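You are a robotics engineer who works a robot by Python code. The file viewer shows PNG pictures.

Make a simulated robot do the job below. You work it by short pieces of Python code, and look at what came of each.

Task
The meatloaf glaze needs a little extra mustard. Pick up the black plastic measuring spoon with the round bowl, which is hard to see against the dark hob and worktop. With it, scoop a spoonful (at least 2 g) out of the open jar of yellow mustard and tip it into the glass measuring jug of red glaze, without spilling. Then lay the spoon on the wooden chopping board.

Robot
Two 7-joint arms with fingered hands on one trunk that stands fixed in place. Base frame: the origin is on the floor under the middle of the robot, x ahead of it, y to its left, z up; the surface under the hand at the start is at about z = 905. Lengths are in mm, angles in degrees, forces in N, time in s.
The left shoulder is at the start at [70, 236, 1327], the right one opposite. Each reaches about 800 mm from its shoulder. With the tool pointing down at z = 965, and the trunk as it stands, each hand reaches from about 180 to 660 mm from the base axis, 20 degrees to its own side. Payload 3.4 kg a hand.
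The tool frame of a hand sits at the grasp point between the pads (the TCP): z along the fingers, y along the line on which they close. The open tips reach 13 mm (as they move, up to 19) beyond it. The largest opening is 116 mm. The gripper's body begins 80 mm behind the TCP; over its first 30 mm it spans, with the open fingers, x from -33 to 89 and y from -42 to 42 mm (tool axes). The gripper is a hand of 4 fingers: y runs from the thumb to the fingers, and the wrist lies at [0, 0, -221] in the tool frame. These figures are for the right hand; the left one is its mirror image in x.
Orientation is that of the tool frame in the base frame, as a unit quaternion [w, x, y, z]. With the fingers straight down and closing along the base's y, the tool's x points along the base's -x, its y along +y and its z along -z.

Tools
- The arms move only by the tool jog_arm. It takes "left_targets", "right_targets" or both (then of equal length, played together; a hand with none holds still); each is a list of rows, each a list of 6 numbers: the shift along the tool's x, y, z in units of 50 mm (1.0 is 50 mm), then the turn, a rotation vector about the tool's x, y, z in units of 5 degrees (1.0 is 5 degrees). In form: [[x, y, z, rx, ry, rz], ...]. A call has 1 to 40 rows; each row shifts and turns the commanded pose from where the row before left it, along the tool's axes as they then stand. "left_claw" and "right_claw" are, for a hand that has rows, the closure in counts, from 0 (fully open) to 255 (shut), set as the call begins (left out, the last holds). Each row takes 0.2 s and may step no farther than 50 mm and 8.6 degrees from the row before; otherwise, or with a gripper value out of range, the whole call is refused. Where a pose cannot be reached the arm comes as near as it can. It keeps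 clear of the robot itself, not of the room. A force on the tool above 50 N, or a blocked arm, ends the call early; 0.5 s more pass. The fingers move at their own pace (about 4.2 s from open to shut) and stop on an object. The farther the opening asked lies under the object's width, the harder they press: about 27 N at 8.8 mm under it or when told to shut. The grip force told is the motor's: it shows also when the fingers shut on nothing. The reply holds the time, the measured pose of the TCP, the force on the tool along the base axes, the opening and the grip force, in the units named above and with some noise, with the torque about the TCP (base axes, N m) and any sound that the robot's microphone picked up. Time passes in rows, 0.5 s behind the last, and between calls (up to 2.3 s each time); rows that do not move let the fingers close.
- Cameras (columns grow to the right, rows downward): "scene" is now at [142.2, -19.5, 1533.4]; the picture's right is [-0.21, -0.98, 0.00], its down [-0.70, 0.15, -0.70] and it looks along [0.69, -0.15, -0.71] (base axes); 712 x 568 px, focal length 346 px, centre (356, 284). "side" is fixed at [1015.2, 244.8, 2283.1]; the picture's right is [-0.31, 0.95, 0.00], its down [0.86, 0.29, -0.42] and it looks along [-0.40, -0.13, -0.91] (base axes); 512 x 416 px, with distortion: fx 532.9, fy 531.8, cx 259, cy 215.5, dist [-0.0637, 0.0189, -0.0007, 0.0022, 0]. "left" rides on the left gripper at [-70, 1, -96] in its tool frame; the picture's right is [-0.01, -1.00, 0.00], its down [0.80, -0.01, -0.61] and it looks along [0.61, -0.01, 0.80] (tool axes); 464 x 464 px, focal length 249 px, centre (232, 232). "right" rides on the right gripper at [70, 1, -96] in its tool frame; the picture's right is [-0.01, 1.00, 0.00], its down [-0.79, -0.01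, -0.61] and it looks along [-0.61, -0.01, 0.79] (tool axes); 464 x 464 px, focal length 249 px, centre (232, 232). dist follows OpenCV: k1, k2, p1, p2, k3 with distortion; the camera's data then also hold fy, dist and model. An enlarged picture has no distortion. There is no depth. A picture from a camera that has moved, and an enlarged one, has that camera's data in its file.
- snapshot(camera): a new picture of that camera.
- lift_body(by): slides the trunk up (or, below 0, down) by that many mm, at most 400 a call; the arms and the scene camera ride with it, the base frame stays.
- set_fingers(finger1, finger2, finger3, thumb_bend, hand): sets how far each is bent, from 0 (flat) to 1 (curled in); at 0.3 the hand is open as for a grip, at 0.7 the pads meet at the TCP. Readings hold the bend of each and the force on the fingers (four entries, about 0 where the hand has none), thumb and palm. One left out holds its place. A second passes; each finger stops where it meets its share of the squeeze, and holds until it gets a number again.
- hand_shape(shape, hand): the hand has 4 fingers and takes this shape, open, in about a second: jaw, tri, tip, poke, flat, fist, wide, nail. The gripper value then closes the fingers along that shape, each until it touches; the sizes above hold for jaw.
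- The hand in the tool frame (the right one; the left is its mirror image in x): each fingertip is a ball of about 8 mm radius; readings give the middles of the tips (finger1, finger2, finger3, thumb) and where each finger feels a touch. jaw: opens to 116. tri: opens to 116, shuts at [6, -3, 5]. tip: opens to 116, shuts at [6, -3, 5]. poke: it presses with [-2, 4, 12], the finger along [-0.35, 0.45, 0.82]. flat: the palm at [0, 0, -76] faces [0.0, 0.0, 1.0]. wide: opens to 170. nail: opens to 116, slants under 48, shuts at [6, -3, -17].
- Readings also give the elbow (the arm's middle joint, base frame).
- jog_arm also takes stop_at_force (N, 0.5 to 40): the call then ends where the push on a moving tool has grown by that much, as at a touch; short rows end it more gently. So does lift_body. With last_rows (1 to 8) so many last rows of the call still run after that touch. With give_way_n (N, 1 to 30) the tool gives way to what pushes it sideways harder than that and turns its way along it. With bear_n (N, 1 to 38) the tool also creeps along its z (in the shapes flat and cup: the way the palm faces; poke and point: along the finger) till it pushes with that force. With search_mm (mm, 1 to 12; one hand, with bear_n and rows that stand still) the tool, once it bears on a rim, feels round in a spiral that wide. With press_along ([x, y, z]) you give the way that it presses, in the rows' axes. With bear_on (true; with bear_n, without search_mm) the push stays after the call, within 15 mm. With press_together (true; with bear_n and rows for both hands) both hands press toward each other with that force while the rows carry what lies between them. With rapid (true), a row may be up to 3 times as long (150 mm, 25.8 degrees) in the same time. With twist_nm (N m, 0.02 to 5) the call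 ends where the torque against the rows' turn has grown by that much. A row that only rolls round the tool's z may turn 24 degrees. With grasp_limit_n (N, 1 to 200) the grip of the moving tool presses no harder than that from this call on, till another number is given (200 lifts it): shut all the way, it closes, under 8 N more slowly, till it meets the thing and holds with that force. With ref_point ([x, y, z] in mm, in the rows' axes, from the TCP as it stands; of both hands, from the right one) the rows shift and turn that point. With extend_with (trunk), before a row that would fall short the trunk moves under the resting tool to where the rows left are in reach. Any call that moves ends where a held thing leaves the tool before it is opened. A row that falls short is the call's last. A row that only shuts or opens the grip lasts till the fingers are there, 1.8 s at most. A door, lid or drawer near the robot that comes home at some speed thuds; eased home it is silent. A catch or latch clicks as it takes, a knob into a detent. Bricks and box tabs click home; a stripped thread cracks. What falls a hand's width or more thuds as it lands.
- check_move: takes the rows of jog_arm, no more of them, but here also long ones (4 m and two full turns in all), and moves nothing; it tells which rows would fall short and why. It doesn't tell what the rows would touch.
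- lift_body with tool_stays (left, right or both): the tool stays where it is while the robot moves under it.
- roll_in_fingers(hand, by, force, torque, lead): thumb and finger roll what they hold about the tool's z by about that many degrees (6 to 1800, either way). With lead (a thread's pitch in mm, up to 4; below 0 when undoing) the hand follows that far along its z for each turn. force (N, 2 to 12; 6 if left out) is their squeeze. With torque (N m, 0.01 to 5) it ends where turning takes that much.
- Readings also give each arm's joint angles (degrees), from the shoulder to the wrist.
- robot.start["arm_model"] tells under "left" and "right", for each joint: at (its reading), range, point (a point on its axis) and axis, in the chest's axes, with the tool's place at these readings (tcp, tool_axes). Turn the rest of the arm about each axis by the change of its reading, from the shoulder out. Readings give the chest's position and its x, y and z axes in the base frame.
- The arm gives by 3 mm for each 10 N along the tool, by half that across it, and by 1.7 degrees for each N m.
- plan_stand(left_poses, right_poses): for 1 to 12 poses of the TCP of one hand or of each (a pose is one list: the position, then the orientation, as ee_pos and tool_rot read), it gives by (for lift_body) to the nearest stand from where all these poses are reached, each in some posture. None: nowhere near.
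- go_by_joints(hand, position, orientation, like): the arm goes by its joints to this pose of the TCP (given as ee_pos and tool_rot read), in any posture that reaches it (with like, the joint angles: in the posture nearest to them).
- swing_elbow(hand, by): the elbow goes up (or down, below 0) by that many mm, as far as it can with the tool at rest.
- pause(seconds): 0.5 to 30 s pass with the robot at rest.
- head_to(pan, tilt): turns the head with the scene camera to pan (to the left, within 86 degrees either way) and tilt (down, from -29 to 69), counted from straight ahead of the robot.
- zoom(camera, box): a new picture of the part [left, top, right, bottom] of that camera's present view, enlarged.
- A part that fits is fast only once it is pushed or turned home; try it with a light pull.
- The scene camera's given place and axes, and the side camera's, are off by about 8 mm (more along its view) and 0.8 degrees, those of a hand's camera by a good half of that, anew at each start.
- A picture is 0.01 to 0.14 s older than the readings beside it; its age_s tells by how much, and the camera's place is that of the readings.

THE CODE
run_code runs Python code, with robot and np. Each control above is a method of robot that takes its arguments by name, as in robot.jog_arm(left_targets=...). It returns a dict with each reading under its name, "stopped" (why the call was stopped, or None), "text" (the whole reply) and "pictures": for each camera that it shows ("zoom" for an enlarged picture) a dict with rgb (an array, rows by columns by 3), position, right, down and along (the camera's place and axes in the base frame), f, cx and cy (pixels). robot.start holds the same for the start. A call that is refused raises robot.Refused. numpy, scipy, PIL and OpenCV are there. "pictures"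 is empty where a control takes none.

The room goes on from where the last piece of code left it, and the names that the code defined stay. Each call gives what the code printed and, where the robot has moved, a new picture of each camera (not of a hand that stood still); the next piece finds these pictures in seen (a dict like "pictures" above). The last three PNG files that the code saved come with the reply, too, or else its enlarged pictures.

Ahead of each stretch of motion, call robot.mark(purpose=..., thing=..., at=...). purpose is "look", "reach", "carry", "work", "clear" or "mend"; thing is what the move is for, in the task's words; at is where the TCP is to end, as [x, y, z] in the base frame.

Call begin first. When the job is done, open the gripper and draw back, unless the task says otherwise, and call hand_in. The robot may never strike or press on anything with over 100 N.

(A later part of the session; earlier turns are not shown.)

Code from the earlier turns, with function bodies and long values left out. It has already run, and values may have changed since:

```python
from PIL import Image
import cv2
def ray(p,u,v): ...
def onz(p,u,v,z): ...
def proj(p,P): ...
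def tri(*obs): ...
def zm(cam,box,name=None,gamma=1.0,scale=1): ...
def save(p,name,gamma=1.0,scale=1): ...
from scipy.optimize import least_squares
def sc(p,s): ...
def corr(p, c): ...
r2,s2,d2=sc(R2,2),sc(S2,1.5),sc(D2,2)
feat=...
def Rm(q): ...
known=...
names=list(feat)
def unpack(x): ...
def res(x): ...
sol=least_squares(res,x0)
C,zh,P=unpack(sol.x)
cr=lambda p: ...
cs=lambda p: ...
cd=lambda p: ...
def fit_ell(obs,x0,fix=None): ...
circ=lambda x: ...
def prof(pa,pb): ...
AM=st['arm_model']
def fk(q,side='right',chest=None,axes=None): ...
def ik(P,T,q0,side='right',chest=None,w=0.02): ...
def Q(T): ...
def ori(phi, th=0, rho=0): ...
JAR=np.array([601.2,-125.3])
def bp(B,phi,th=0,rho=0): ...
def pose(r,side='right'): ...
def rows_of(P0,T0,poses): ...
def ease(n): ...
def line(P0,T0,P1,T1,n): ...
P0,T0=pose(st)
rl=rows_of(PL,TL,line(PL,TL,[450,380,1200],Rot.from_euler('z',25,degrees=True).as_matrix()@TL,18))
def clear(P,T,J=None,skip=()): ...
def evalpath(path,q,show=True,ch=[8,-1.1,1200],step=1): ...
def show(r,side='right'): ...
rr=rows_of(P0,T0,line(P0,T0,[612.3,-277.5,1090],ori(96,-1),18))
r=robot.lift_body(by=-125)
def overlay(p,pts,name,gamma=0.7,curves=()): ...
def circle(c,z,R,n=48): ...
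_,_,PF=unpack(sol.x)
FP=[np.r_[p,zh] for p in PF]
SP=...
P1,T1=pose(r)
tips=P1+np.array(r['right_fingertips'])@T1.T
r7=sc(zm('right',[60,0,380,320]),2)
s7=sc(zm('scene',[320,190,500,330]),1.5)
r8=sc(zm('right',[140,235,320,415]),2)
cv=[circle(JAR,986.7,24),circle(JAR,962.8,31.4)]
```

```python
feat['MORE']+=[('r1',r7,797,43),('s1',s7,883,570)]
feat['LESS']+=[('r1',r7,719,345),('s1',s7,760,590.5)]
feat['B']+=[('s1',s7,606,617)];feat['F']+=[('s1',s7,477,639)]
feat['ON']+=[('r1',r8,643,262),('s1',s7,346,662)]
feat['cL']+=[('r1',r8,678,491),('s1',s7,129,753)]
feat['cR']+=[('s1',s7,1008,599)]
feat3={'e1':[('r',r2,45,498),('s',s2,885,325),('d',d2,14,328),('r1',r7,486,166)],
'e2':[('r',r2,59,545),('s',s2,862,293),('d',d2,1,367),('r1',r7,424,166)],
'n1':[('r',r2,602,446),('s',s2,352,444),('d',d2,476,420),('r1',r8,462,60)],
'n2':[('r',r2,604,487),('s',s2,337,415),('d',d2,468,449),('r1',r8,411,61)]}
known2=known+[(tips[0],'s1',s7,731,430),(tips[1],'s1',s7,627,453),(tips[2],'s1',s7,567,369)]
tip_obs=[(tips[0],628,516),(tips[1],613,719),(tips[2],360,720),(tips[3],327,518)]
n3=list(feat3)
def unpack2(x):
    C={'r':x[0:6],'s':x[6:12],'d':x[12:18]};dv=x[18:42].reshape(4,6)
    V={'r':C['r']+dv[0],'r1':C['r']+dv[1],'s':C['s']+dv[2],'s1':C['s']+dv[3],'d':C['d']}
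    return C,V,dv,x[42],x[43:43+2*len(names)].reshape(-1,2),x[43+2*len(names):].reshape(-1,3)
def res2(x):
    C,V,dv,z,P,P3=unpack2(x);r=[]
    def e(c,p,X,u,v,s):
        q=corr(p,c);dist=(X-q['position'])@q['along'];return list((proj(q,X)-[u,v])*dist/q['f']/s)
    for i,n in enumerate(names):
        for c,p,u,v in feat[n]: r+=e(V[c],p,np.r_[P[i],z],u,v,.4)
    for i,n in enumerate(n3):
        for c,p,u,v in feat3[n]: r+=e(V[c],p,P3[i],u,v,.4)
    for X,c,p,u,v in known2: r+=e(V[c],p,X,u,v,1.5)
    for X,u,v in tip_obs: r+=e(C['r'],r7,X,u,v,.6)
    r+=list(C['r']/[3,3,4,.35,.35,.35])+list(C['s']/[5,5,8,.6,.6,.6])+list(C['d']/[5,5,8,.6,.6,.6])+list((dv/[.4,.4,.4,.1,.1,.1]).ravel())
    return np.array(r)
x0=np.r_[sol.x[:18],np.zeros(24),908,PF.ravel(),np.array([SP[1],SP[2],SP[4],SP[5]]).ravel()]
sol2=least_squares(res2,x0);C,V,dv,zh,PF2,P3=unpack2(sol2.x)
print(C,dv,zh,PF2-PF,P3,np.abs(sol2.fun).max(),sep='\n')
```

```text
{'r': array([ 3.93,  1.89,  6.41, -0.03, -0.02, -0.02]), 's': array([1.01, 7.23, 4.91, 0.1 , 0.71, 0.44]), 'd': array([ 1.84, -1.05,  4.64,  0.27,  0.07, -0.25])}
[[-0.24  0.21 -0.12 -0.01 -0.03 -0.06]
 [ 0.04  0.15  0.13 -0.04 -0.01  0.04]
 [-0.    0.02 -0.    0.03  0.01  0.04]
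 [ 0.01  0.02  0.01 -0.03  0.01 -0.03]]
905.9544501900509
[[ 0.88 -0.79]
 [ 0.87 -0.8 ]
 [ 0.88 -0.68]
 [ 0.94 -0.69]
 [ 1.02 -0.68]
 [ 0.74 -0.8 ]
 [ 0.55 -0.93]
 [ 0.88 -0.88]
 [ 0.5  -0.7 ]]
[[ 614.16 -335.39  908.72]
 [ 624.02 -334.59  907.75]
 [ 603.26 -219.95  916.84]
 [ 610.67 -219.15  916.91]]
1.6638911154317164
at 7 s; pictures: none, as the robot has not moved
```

```python
P1,T1=pose(r)
Tg=ori(96,-1)
path=line(P1,T1,[613,-278.3,923],Tg,9)+[(np.array([613,-278.3,z]),Tg) for z in np.arange(922,914.5,-1.0)]
r=robot.jog_arm(right_targets=rows_of(P1,T1,path),stop_at_force=3);show(r)
```

```text
stopped: stopped in row 16 (right hand): the force on the tool changed by as much as was asked; the commanded pose now lies on the row's line, as far along as the tool got t 11.0
  ee_pos [614.5, -277.0, 919.4]
  tool_rot [-0.006, 0.744, -0.669, -0.002]
  force [-0.3, -0.6, 1.2]
  torque [-0.02, 0.05, 0.0]
  grip_width 27.4
  grasp_force 0.0
  finger forces [1.6, 0.0, 0.1, 0.0, 0.0, 0.0]
  fingertips [[18.9, 21.9, 5.0], [-19.2, 22.7, 4.7], [-18.8, -21.7, 5.4], [19.0, -21.7, 4.8]]
  joint angles [77.8, 31.2, -77.7, 51.2, -101.2, 87.4, 12.9]
  elbow [312.6, -350.7, 1156.9]
  chest [3.0, 0.7, 1206.0]
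  > right joints allow a turn about the tool's z of: [160.0, -180.0]
  > stopped in row 16 (right hand): the force on the tool changed by as much as was asked; the commanded pose now lies on the row's line, as far along as the tool got
at 11 s; pictures: scene, right, side
```

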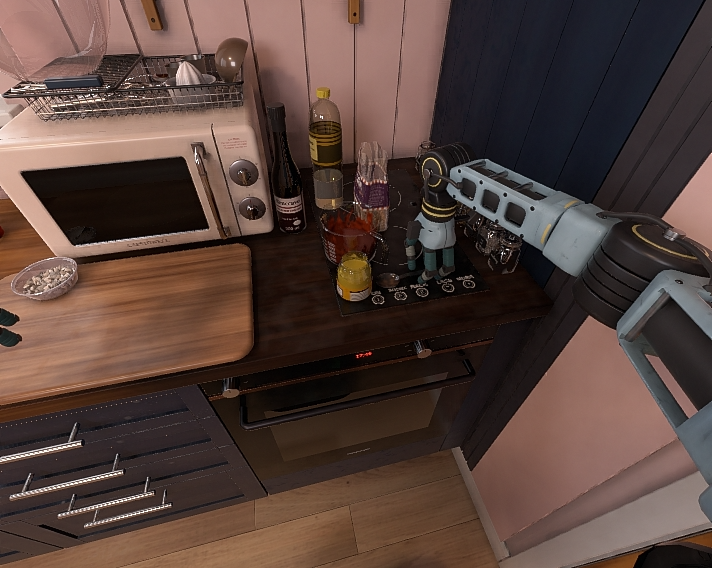

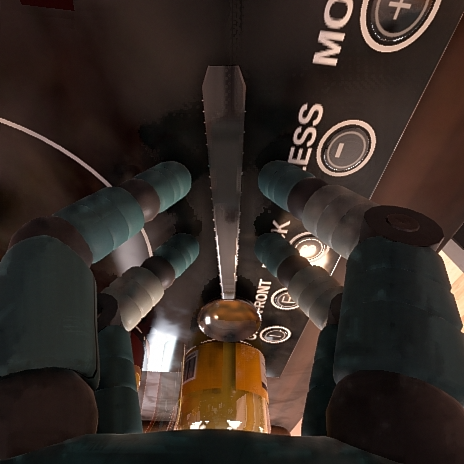

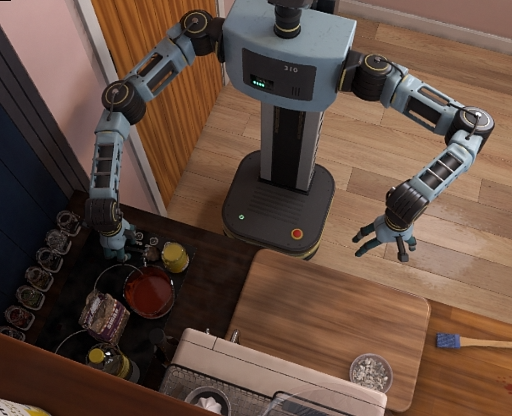

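```python
r=robot.jog_arm(right_targets=[[0]*6]*5,right_claw=255,grasp_limit_n=14);show(r)
r9=sc(zm('right',[80,50,380,350]),2);save(r9,'a.png',0.6)
s9=sc(zm('scene',[370,230,480,310]),1.5);save(s9,'b.png',0.6)
```

```text
stopped: None t 13.7
  ee_pos [612.9, -277.6, 921.6]
  tool_rot [-0.01, 0.743, -0.669, -0.005]
  force [-1.5, -1.0, 10.7]
  torque [0.29, -0.01, 0.04]
  grip_width 8.1
  grasp_force 13.7
  finger forces [7.1, 0.0, 18.3, 0.0, 5.7, 0.0]
  fingertips [[19.5, 5.9, 2.0], [-18.8, 5.8, 1.8], [-18.9, -6.6, 2.2], [19.0, -7.0, 1.9]]
  joint angles [78.0, 31.2, -77.4, 50.8, -100.8, 87.6, 12.5]
  elbow [314.9, -353.2, 1160.0]
  chest [2.2, 0.4, 1205.3]
  > right joints allow a turn about the tool's z of: [160.0, -180.0]
at 14 s; pictures: scene, right, side, a.png, b.png
```

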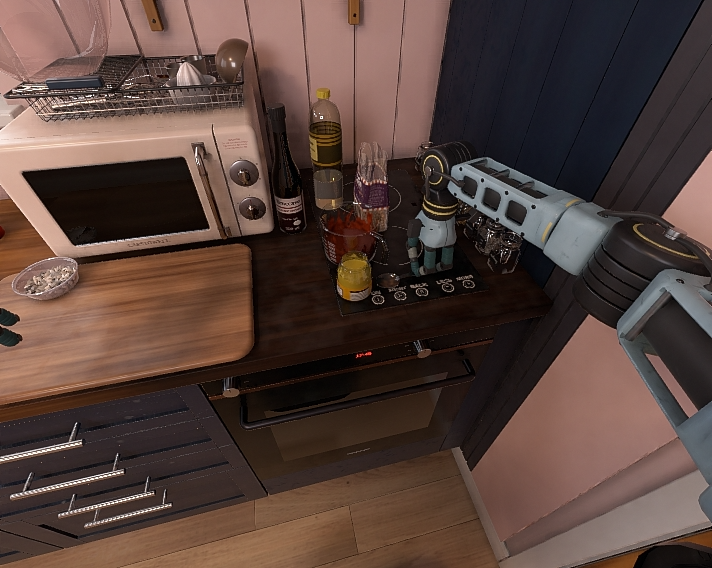

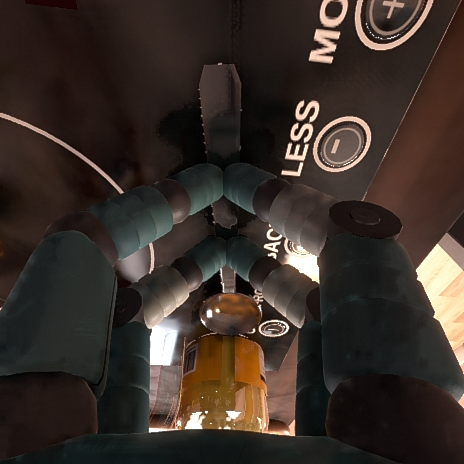

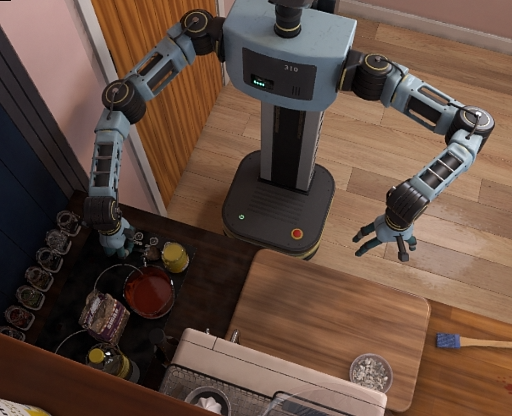

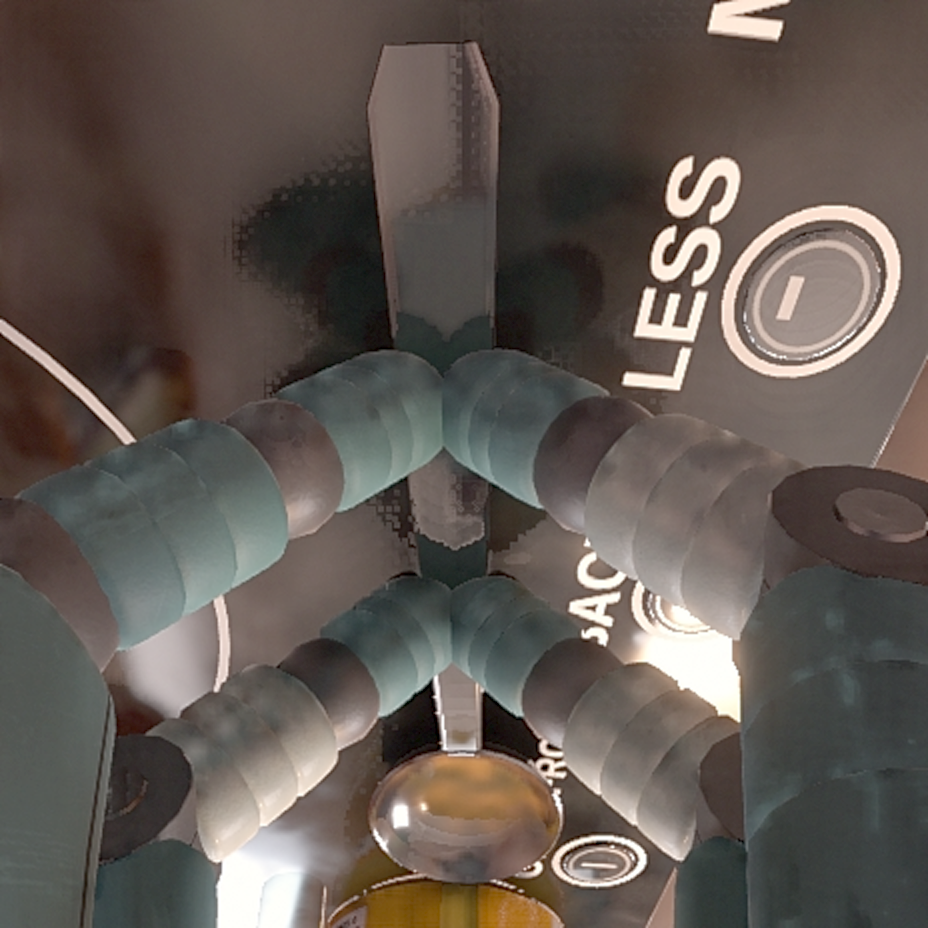

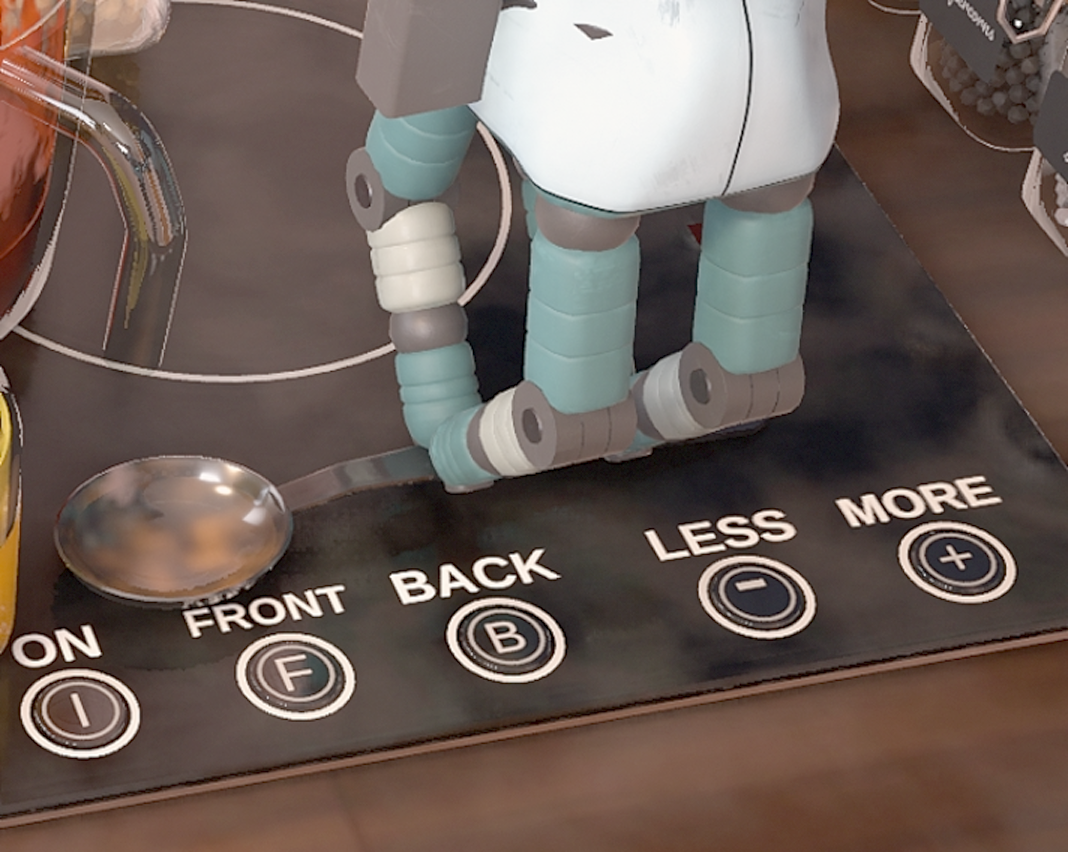

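```python
print(r['text'])
s9=sc(zm('scene',[395,250,455,298]),1.5);save(s9,'b.png',0.55)
r9=sc(zm('right',[175,150,275,300]),2);save(r9,'a.png',0.5)
d9=sc(zm('side',[95,215,170,275]),2);save(d9,'c.png',0.55)
```

```text
time_s: 13.7
left_ee_pos: [447.2, 380.7, 1074.1]
left_tool_rot: [0.0, -0.215, 0.977, -0.001]
left_force: [-0.3, 0.4, 0.0]
left_mean force: [0.01, 0.13, 0.15]
left_torque: [0.03, 0.0, 0.0]
left_grip_width: 115.9
left_grasp_force: 0.2
left_shape: jaw
left_bend: [0.3, 0.3, 0.3, 0.3]
left_finger forces: [0.0, 0.0, 0.0, 0.0, 0.0, 0.1]
left_fingertips: [[-19.9, 65.7, 4.9], [19.6, 66.2, 5.2], [18.9, -66.4, 5.3], [-19.1, -65.8, 4.9]]
left_joint angles: [100.2, 74.1, -85.8, 100.8, -84.5, 103.1, -37.7]
left_elbow: [171.5, 490.8, 1225.6]
right_ee_pos: [612.9, -277.6, 921.6]
right_tool_rot: [-0.01, 0.743, -0.669, -0.005]
right_force: [-1.5, -1.0, 10.7]
right_mean force: [-0.2, -0.07, 4.93]
right_torque: [0.29, -0.01, 0.04]
right_grip_width: 8.1
right_grasp_force: 13.7
right_shape: jaw
right_bend: [0.71, 0.72, 0.72, 0.68]
right_finger forces: [7.1, 0.0, 18.3, 0.0, 5.7, 0.0]
right_fingertips: [[19.5, 5.9, 2.0], [-18.8, 5.8, 1.8], [-18.9, -6.6, 2.2], [19.0, -7.0, 1.9]]
right_touch: [[20.0, 5.3, 9.1], -, [-18.6, -4.1, 6.1], [21.0, -5.6, 9.2]]
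right_joint angles: [78.0, 31.2, -77.4, 50.8, -100.8, 87.6, 12.5]
right_elbow: [314.9, -353.2, 1160.0]
right joints allow a turn about the tool's z of: [160.0, -180.0]
trunk travel left (down, up): [-712.0, 228.0]
chest position: [2.2, 0.4, 1205.3]
chest axes: [[1.0, 0.0, -0.0013], [0.0, 1.0, -0.0011], [0.0013, 0.0011, 1.0]]
head pan, tilt: [-12.3, 45.2]
at 14 s; pictures: b.png, a.png, c.png
```

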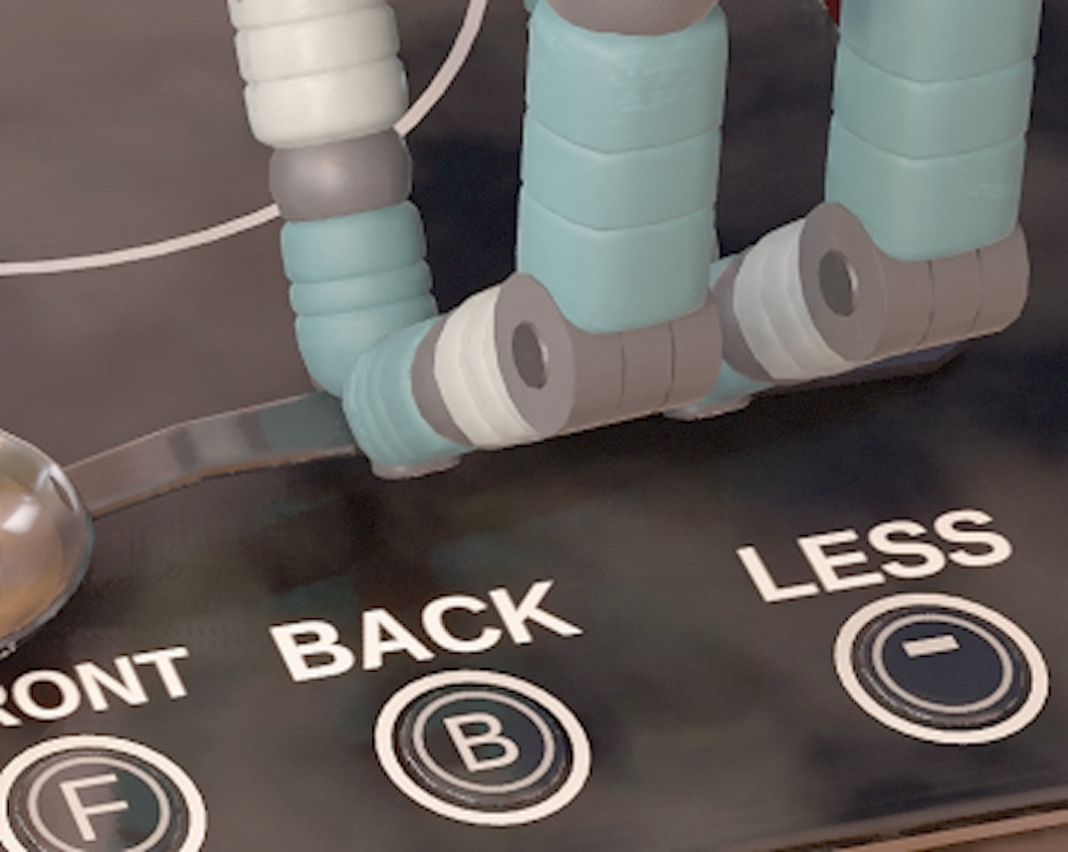

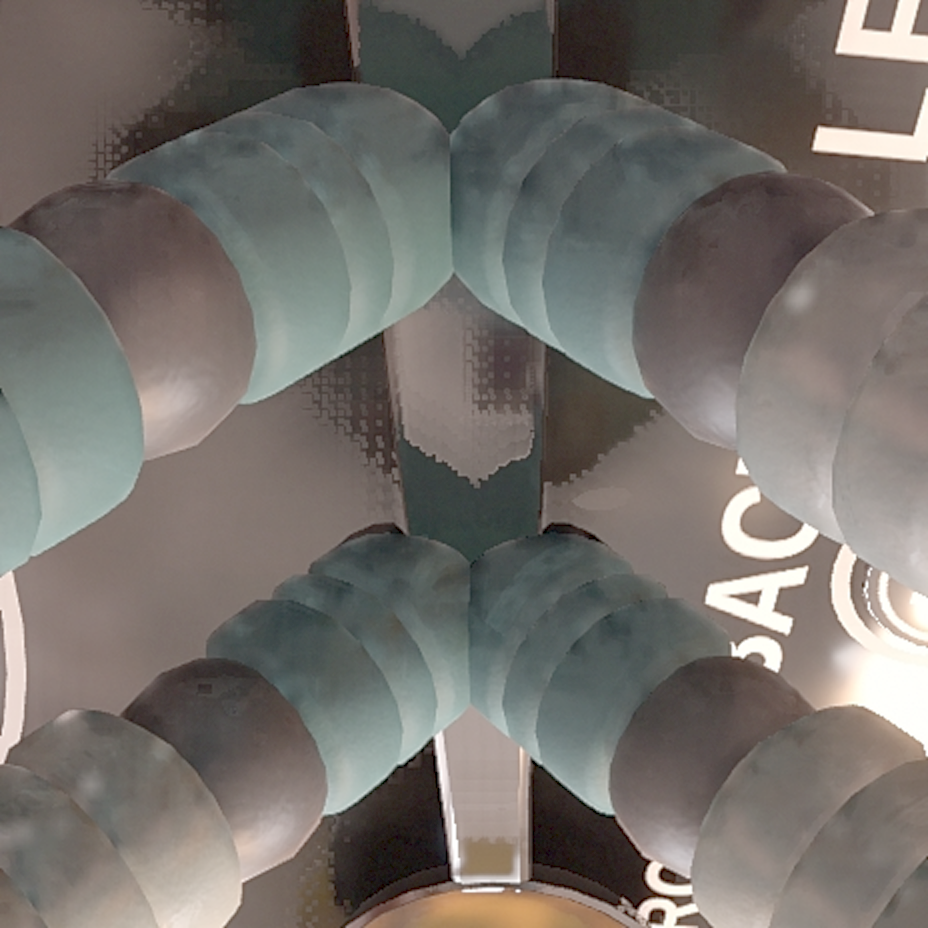

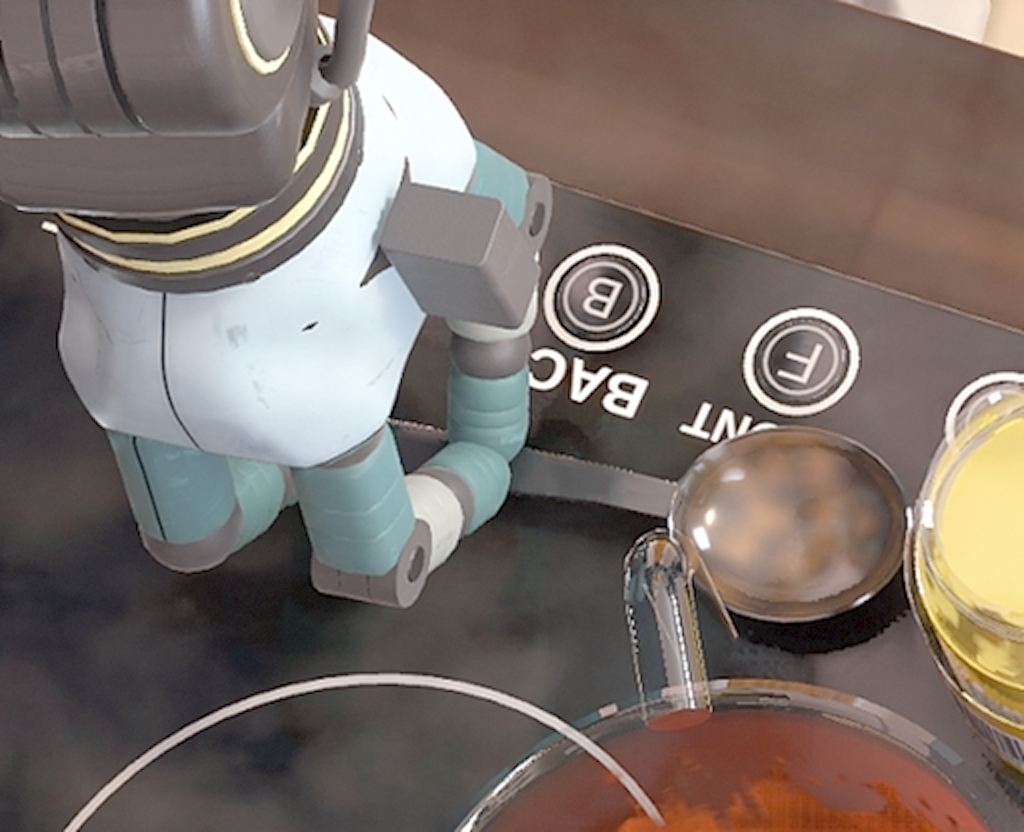

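```python
def show(r,side='right'):
    print('stopped:',r['stopped'],'t',r['time_s'])
    for k in('ee_pos','tool_rot','force','mean force','torque','grip_width','grasp_force','bend','finger forces','fingertips','touch','joint angles','elbow'): print(' ',k,r.get(side+'_'+k))
    print('  chest',r.get('chest position'))
    for l in r['text'].split('\n'):
        if not l.startswith(('left','right','time_s','chest','trunk','head')): print('  >',l)
P1,T1=pose(r)
robot.mark(purpose='carry',thing='black plastic measuring spoon',at=[613,-278,936])
r=robot.jog_arm(right_targets=rows_of(P1,T1,line(P1,T1,P1+[0,0,17],T1,5)));show(r)
s9=sc(zm('scene',[370,235,470,315]),1.5);save(s9,'b.png',0.55)
r9=sc(zm('right',[80,50,380,350]),2);save(r9,'a.png',0.55)
d9=sc(zm('side',[95,215,170,275]),2);save(d9,'c.png',0.55)
```

```text
stopped: None t 15.2
  ee_pos [613.6, -277.8, 935.9]
  tool_rot [-0.009, 0.745, -0.667, -0.006]
  force [0.2, 0.0, 0.0]
  mean force None
  torque [-0.01, 0.02, 0.03]
  grip_width 8.2
  grasp_force 14.5
  bend [0.71, 0.72, 0.71, 0.68]
  finger forces [8.2, 0.0, 0.0, 0.1, 8.2, 0.0]
  fingertips [[19.5, 5.9, 2.0], [-18.5, 5.1, 1.5], [-18.9, -6.6, 2.2], [19.0, -7.0, 1.9]]
  touch [[22.2, 5.0, 8.5], None, None, [21.5, -6.3, 8.2]]
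  joint angles [79.3, 31.8, -77.2, 52.1, -100.6, 89.3, 13.1]
  elbow [313.8, -354.1, 1168.6]
  chest [3.5, 1.7, 1204.5]
at 15 s; pictures: scene, right, side, b.png, a.png, c.png
```

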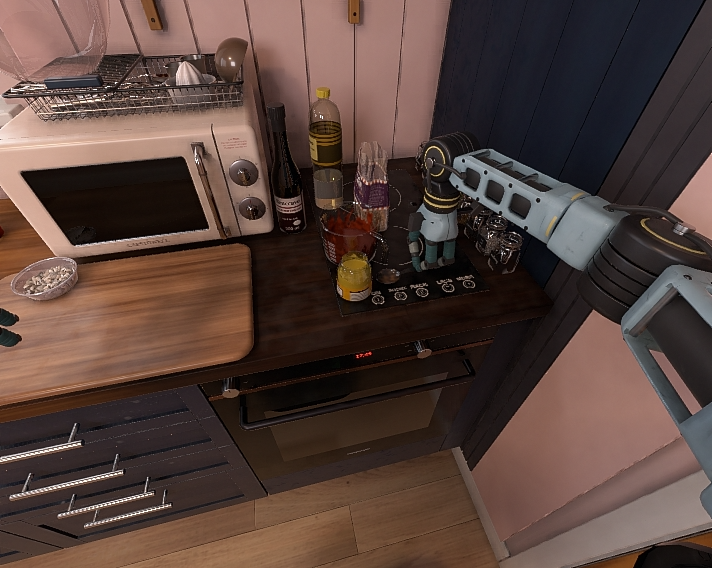

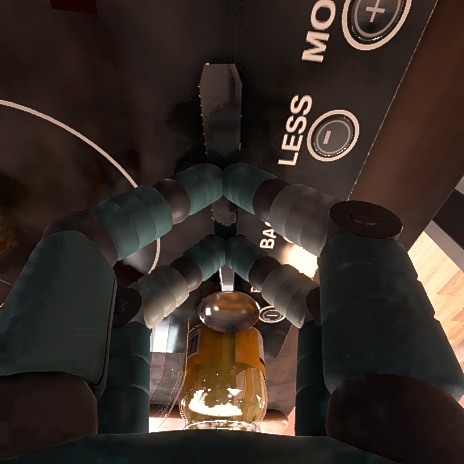

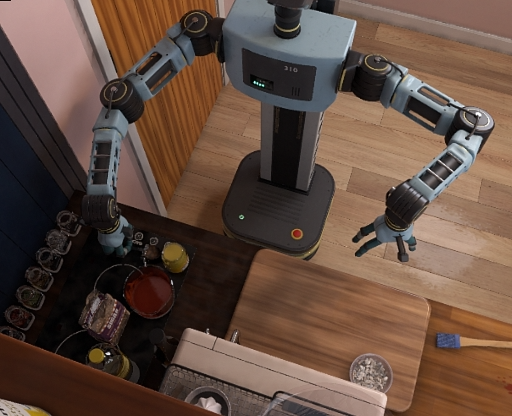

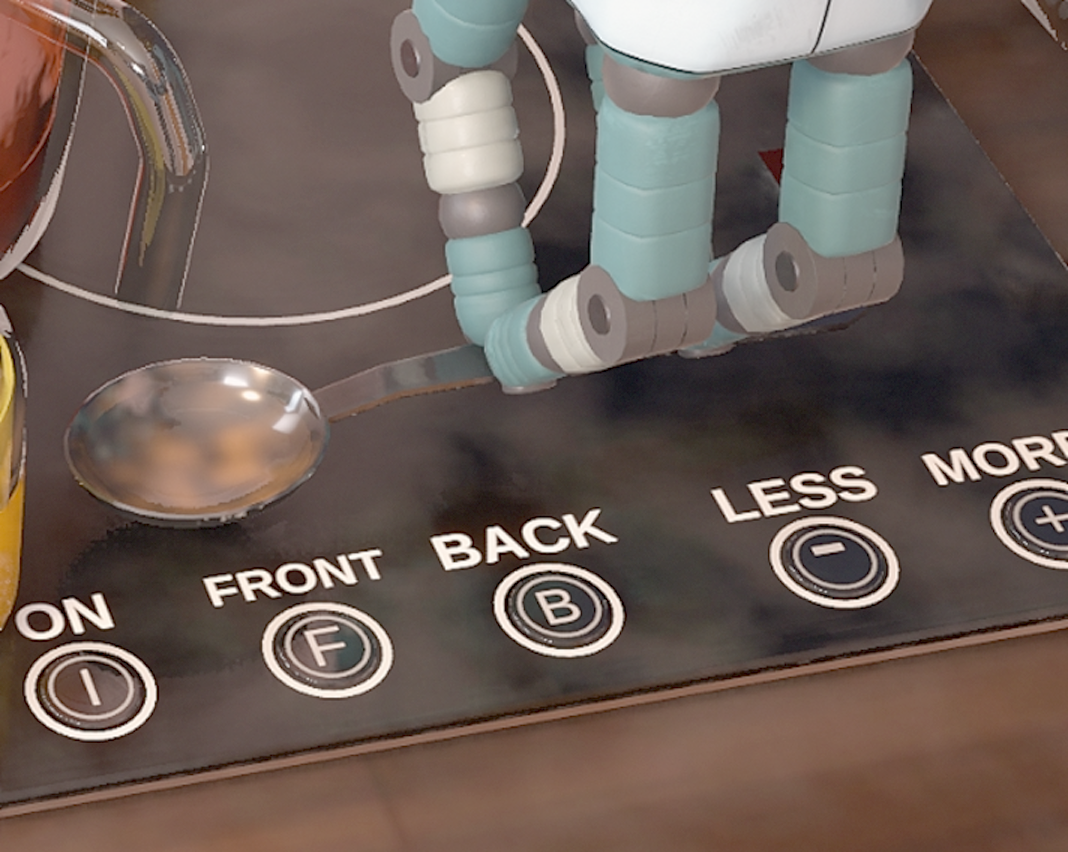

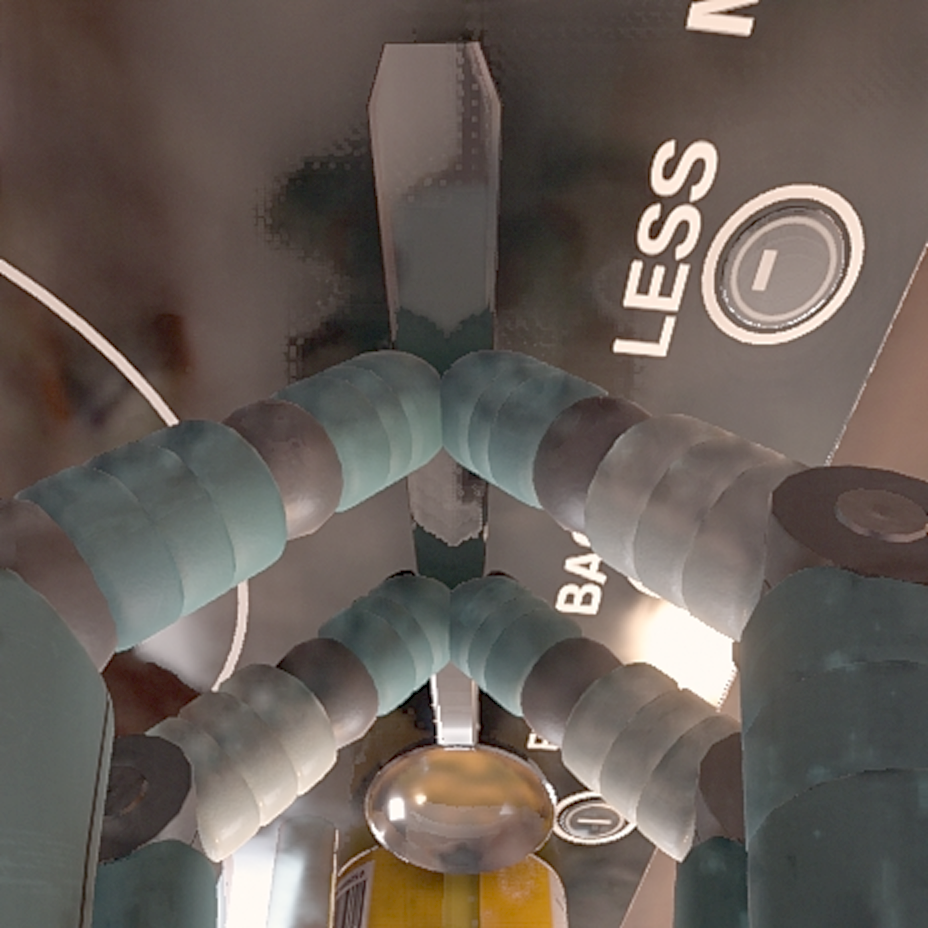

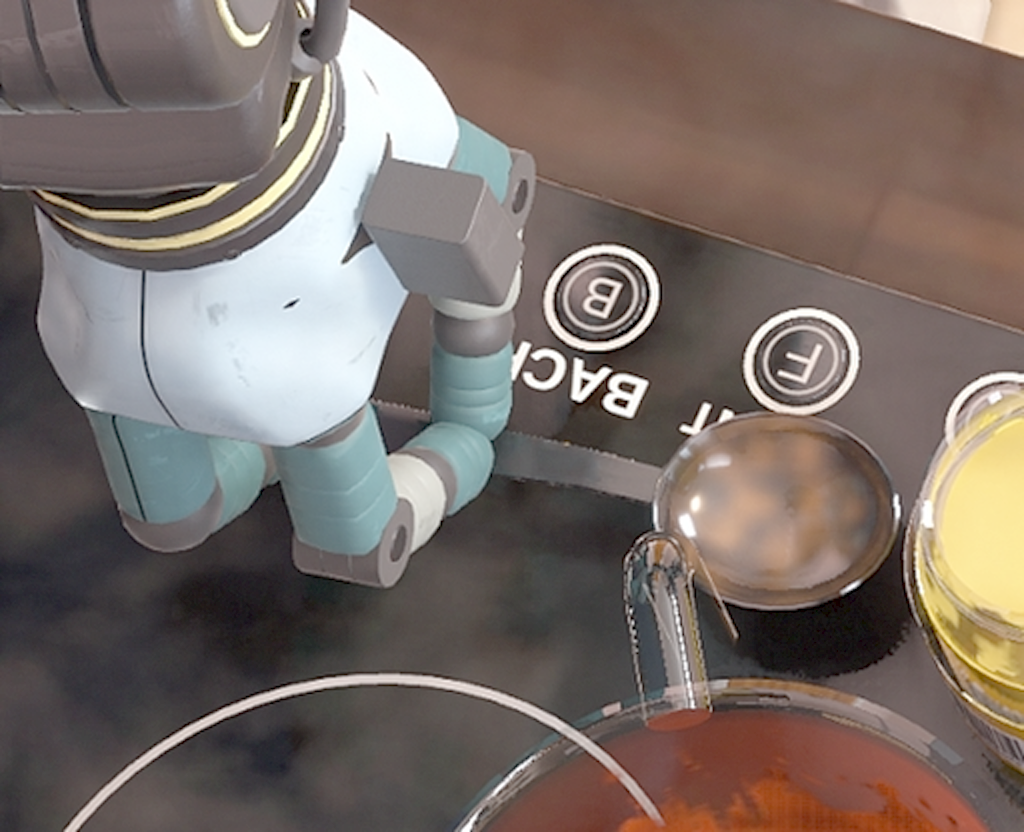

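```python
robot.mark(purpose='reach',thing='black plastic measuring spoon',at=r['right_ee_pos'])
r=robot.set_fingers(finger2=0.76,finger3=0.76,hand='right');show(r)
s9=sc(zm('scene',[370,235,470,315]),1.5);save(s9,'b.png',0.55)
r9=sc(zm('right',[80,50,380,350]),2);save(r9,'a.png',0.55)
d9=sc(zm('side',[95,215,170,275]),2);save(d9,'c.png',0.55)
```

```text
stopped: None t 16.1
  ee_pos [613.4, -277.6, 935.6]
  tool_rot [-0.008, 0.745, -0.667, -0.006]
  force [0.6, 0.3, -0.7]
  mean force [0.21, -0.15, 0.06]
  torque [0.01, -0.04, -0.03]
  grip_width 0.1
  grasp_force 7.1
  bend [0.72, 0.72, 0.71, 0.68]
  finger forces [7.3, 0.1, 0.0, 0.1, 7.3, 0.0]
  fingertips [[19.5, 5.9, 2.0], [-19.7, 4.5, 0.8], [-19.3, -7.0, 2.6], [19.0, -7.5, 4.2]]
  touch [[22.1, 4.2, 10.3], None, None, [21.5, -6.2, 9.9]]
  joint angles [79.3, 31.8, -77.2, 52.1, -100.6, 89.3, 13.1]
  elbow [313.8, -354.1, 1168.6]
  chest [3.4, 1.6, 1204.5]
at 16 s; pictures: scene, right, side, b.png, a.png, c.png
```

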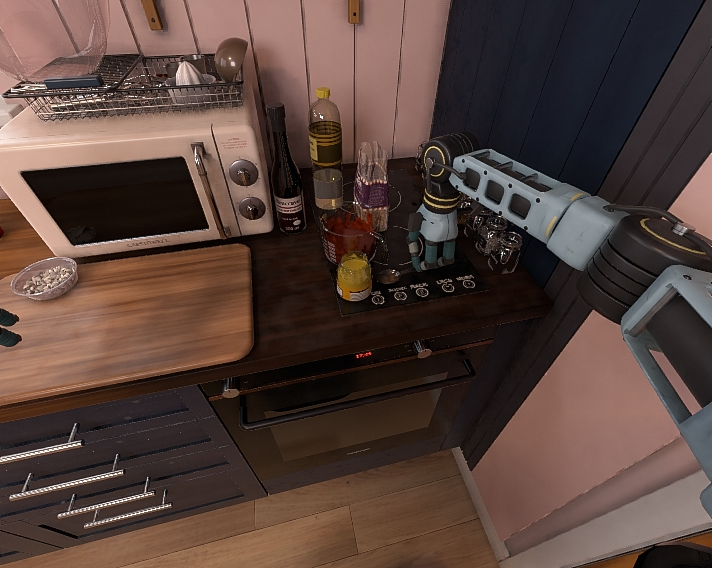

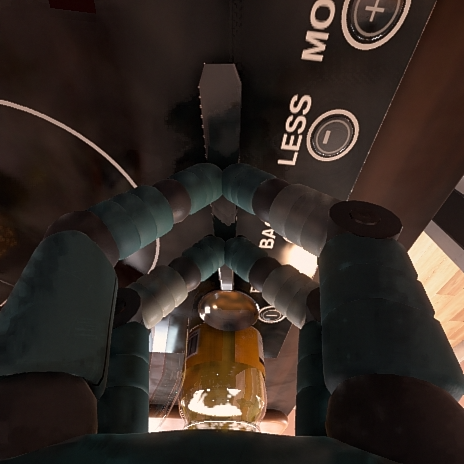

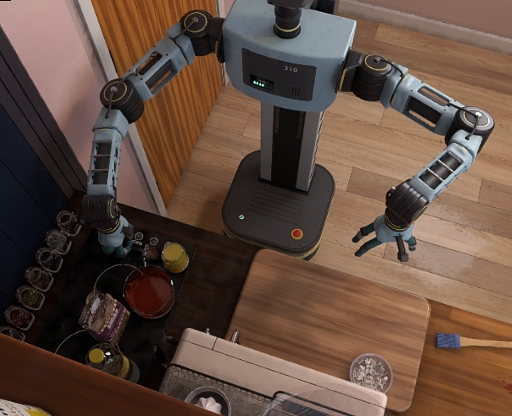

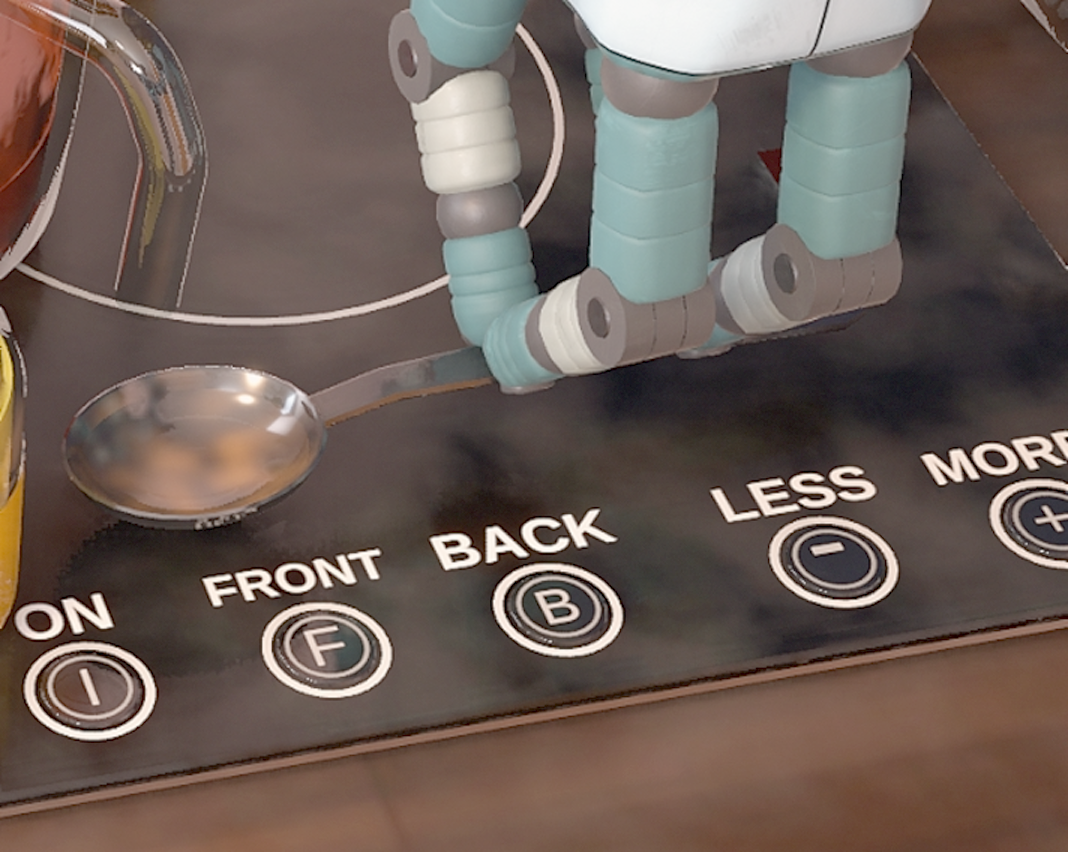

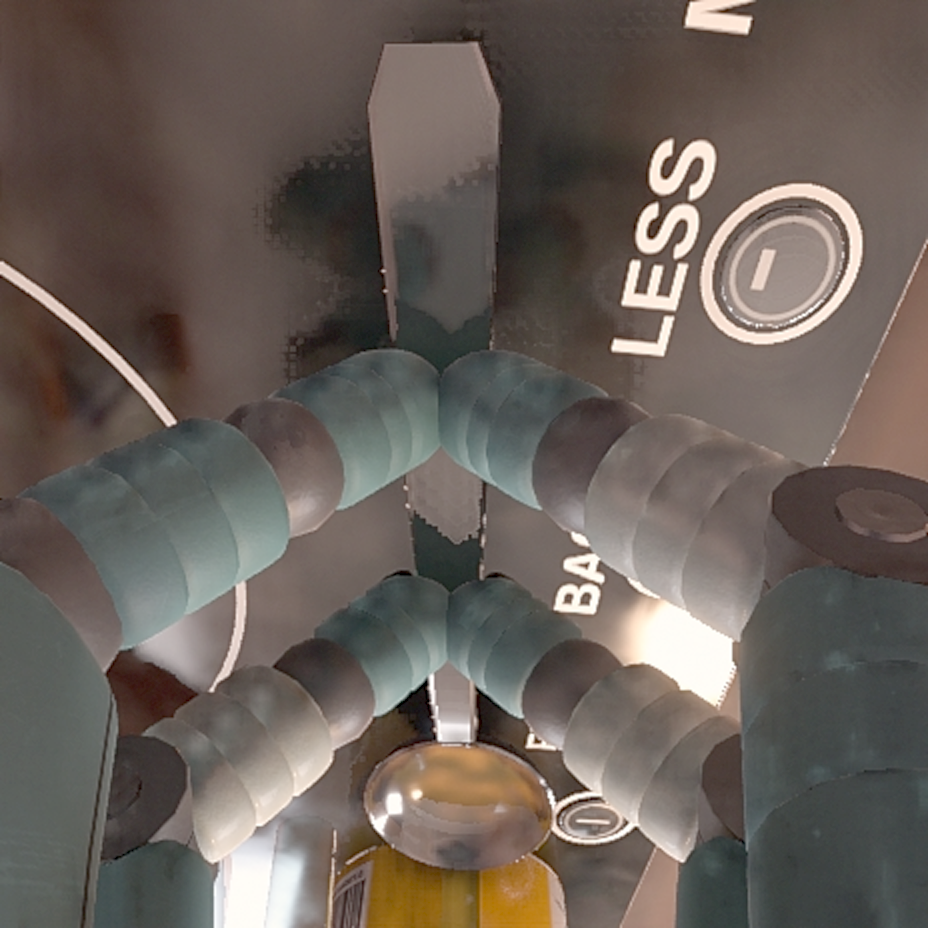

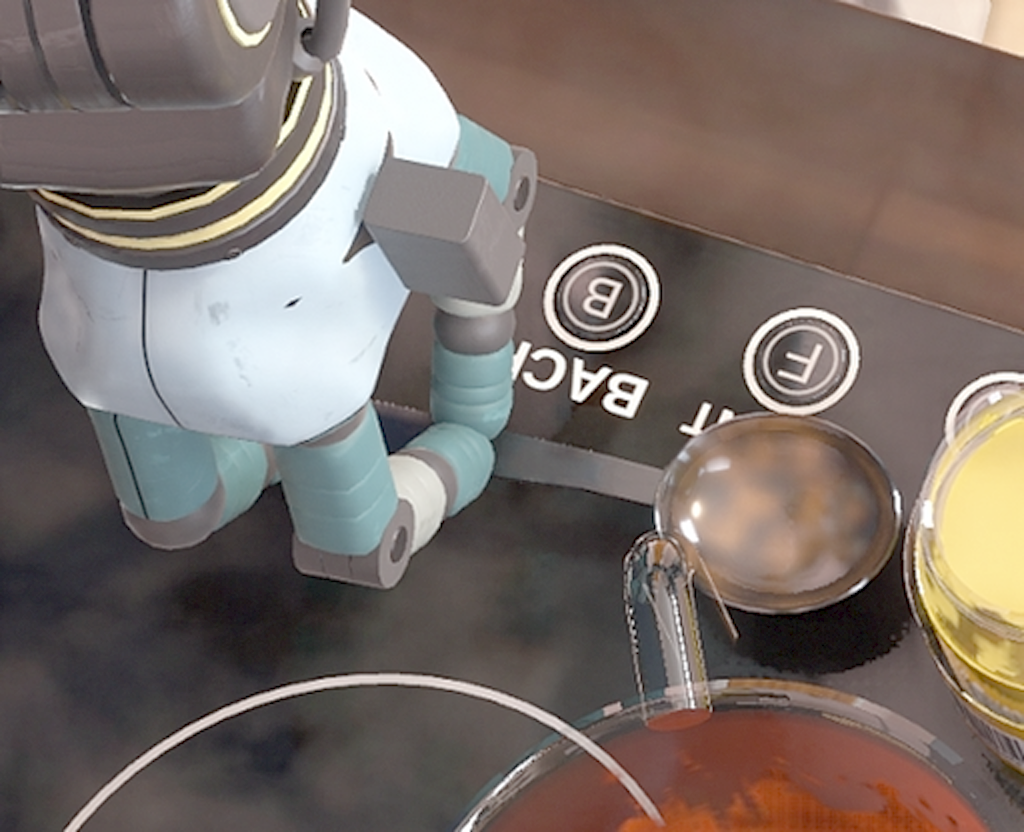

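```python
save(sc(zm('scene',[0,295,60,355]),1.5),'a.png',0.55)
save(sc(zm('side',[345,215,415,270]),2),'b.png',0.7)
save(sc(zm('right',[190,215,265,290]),2),'c.png',0.4)
```

```text
at 16 s; pictures: a.png, b.png, c.png
```

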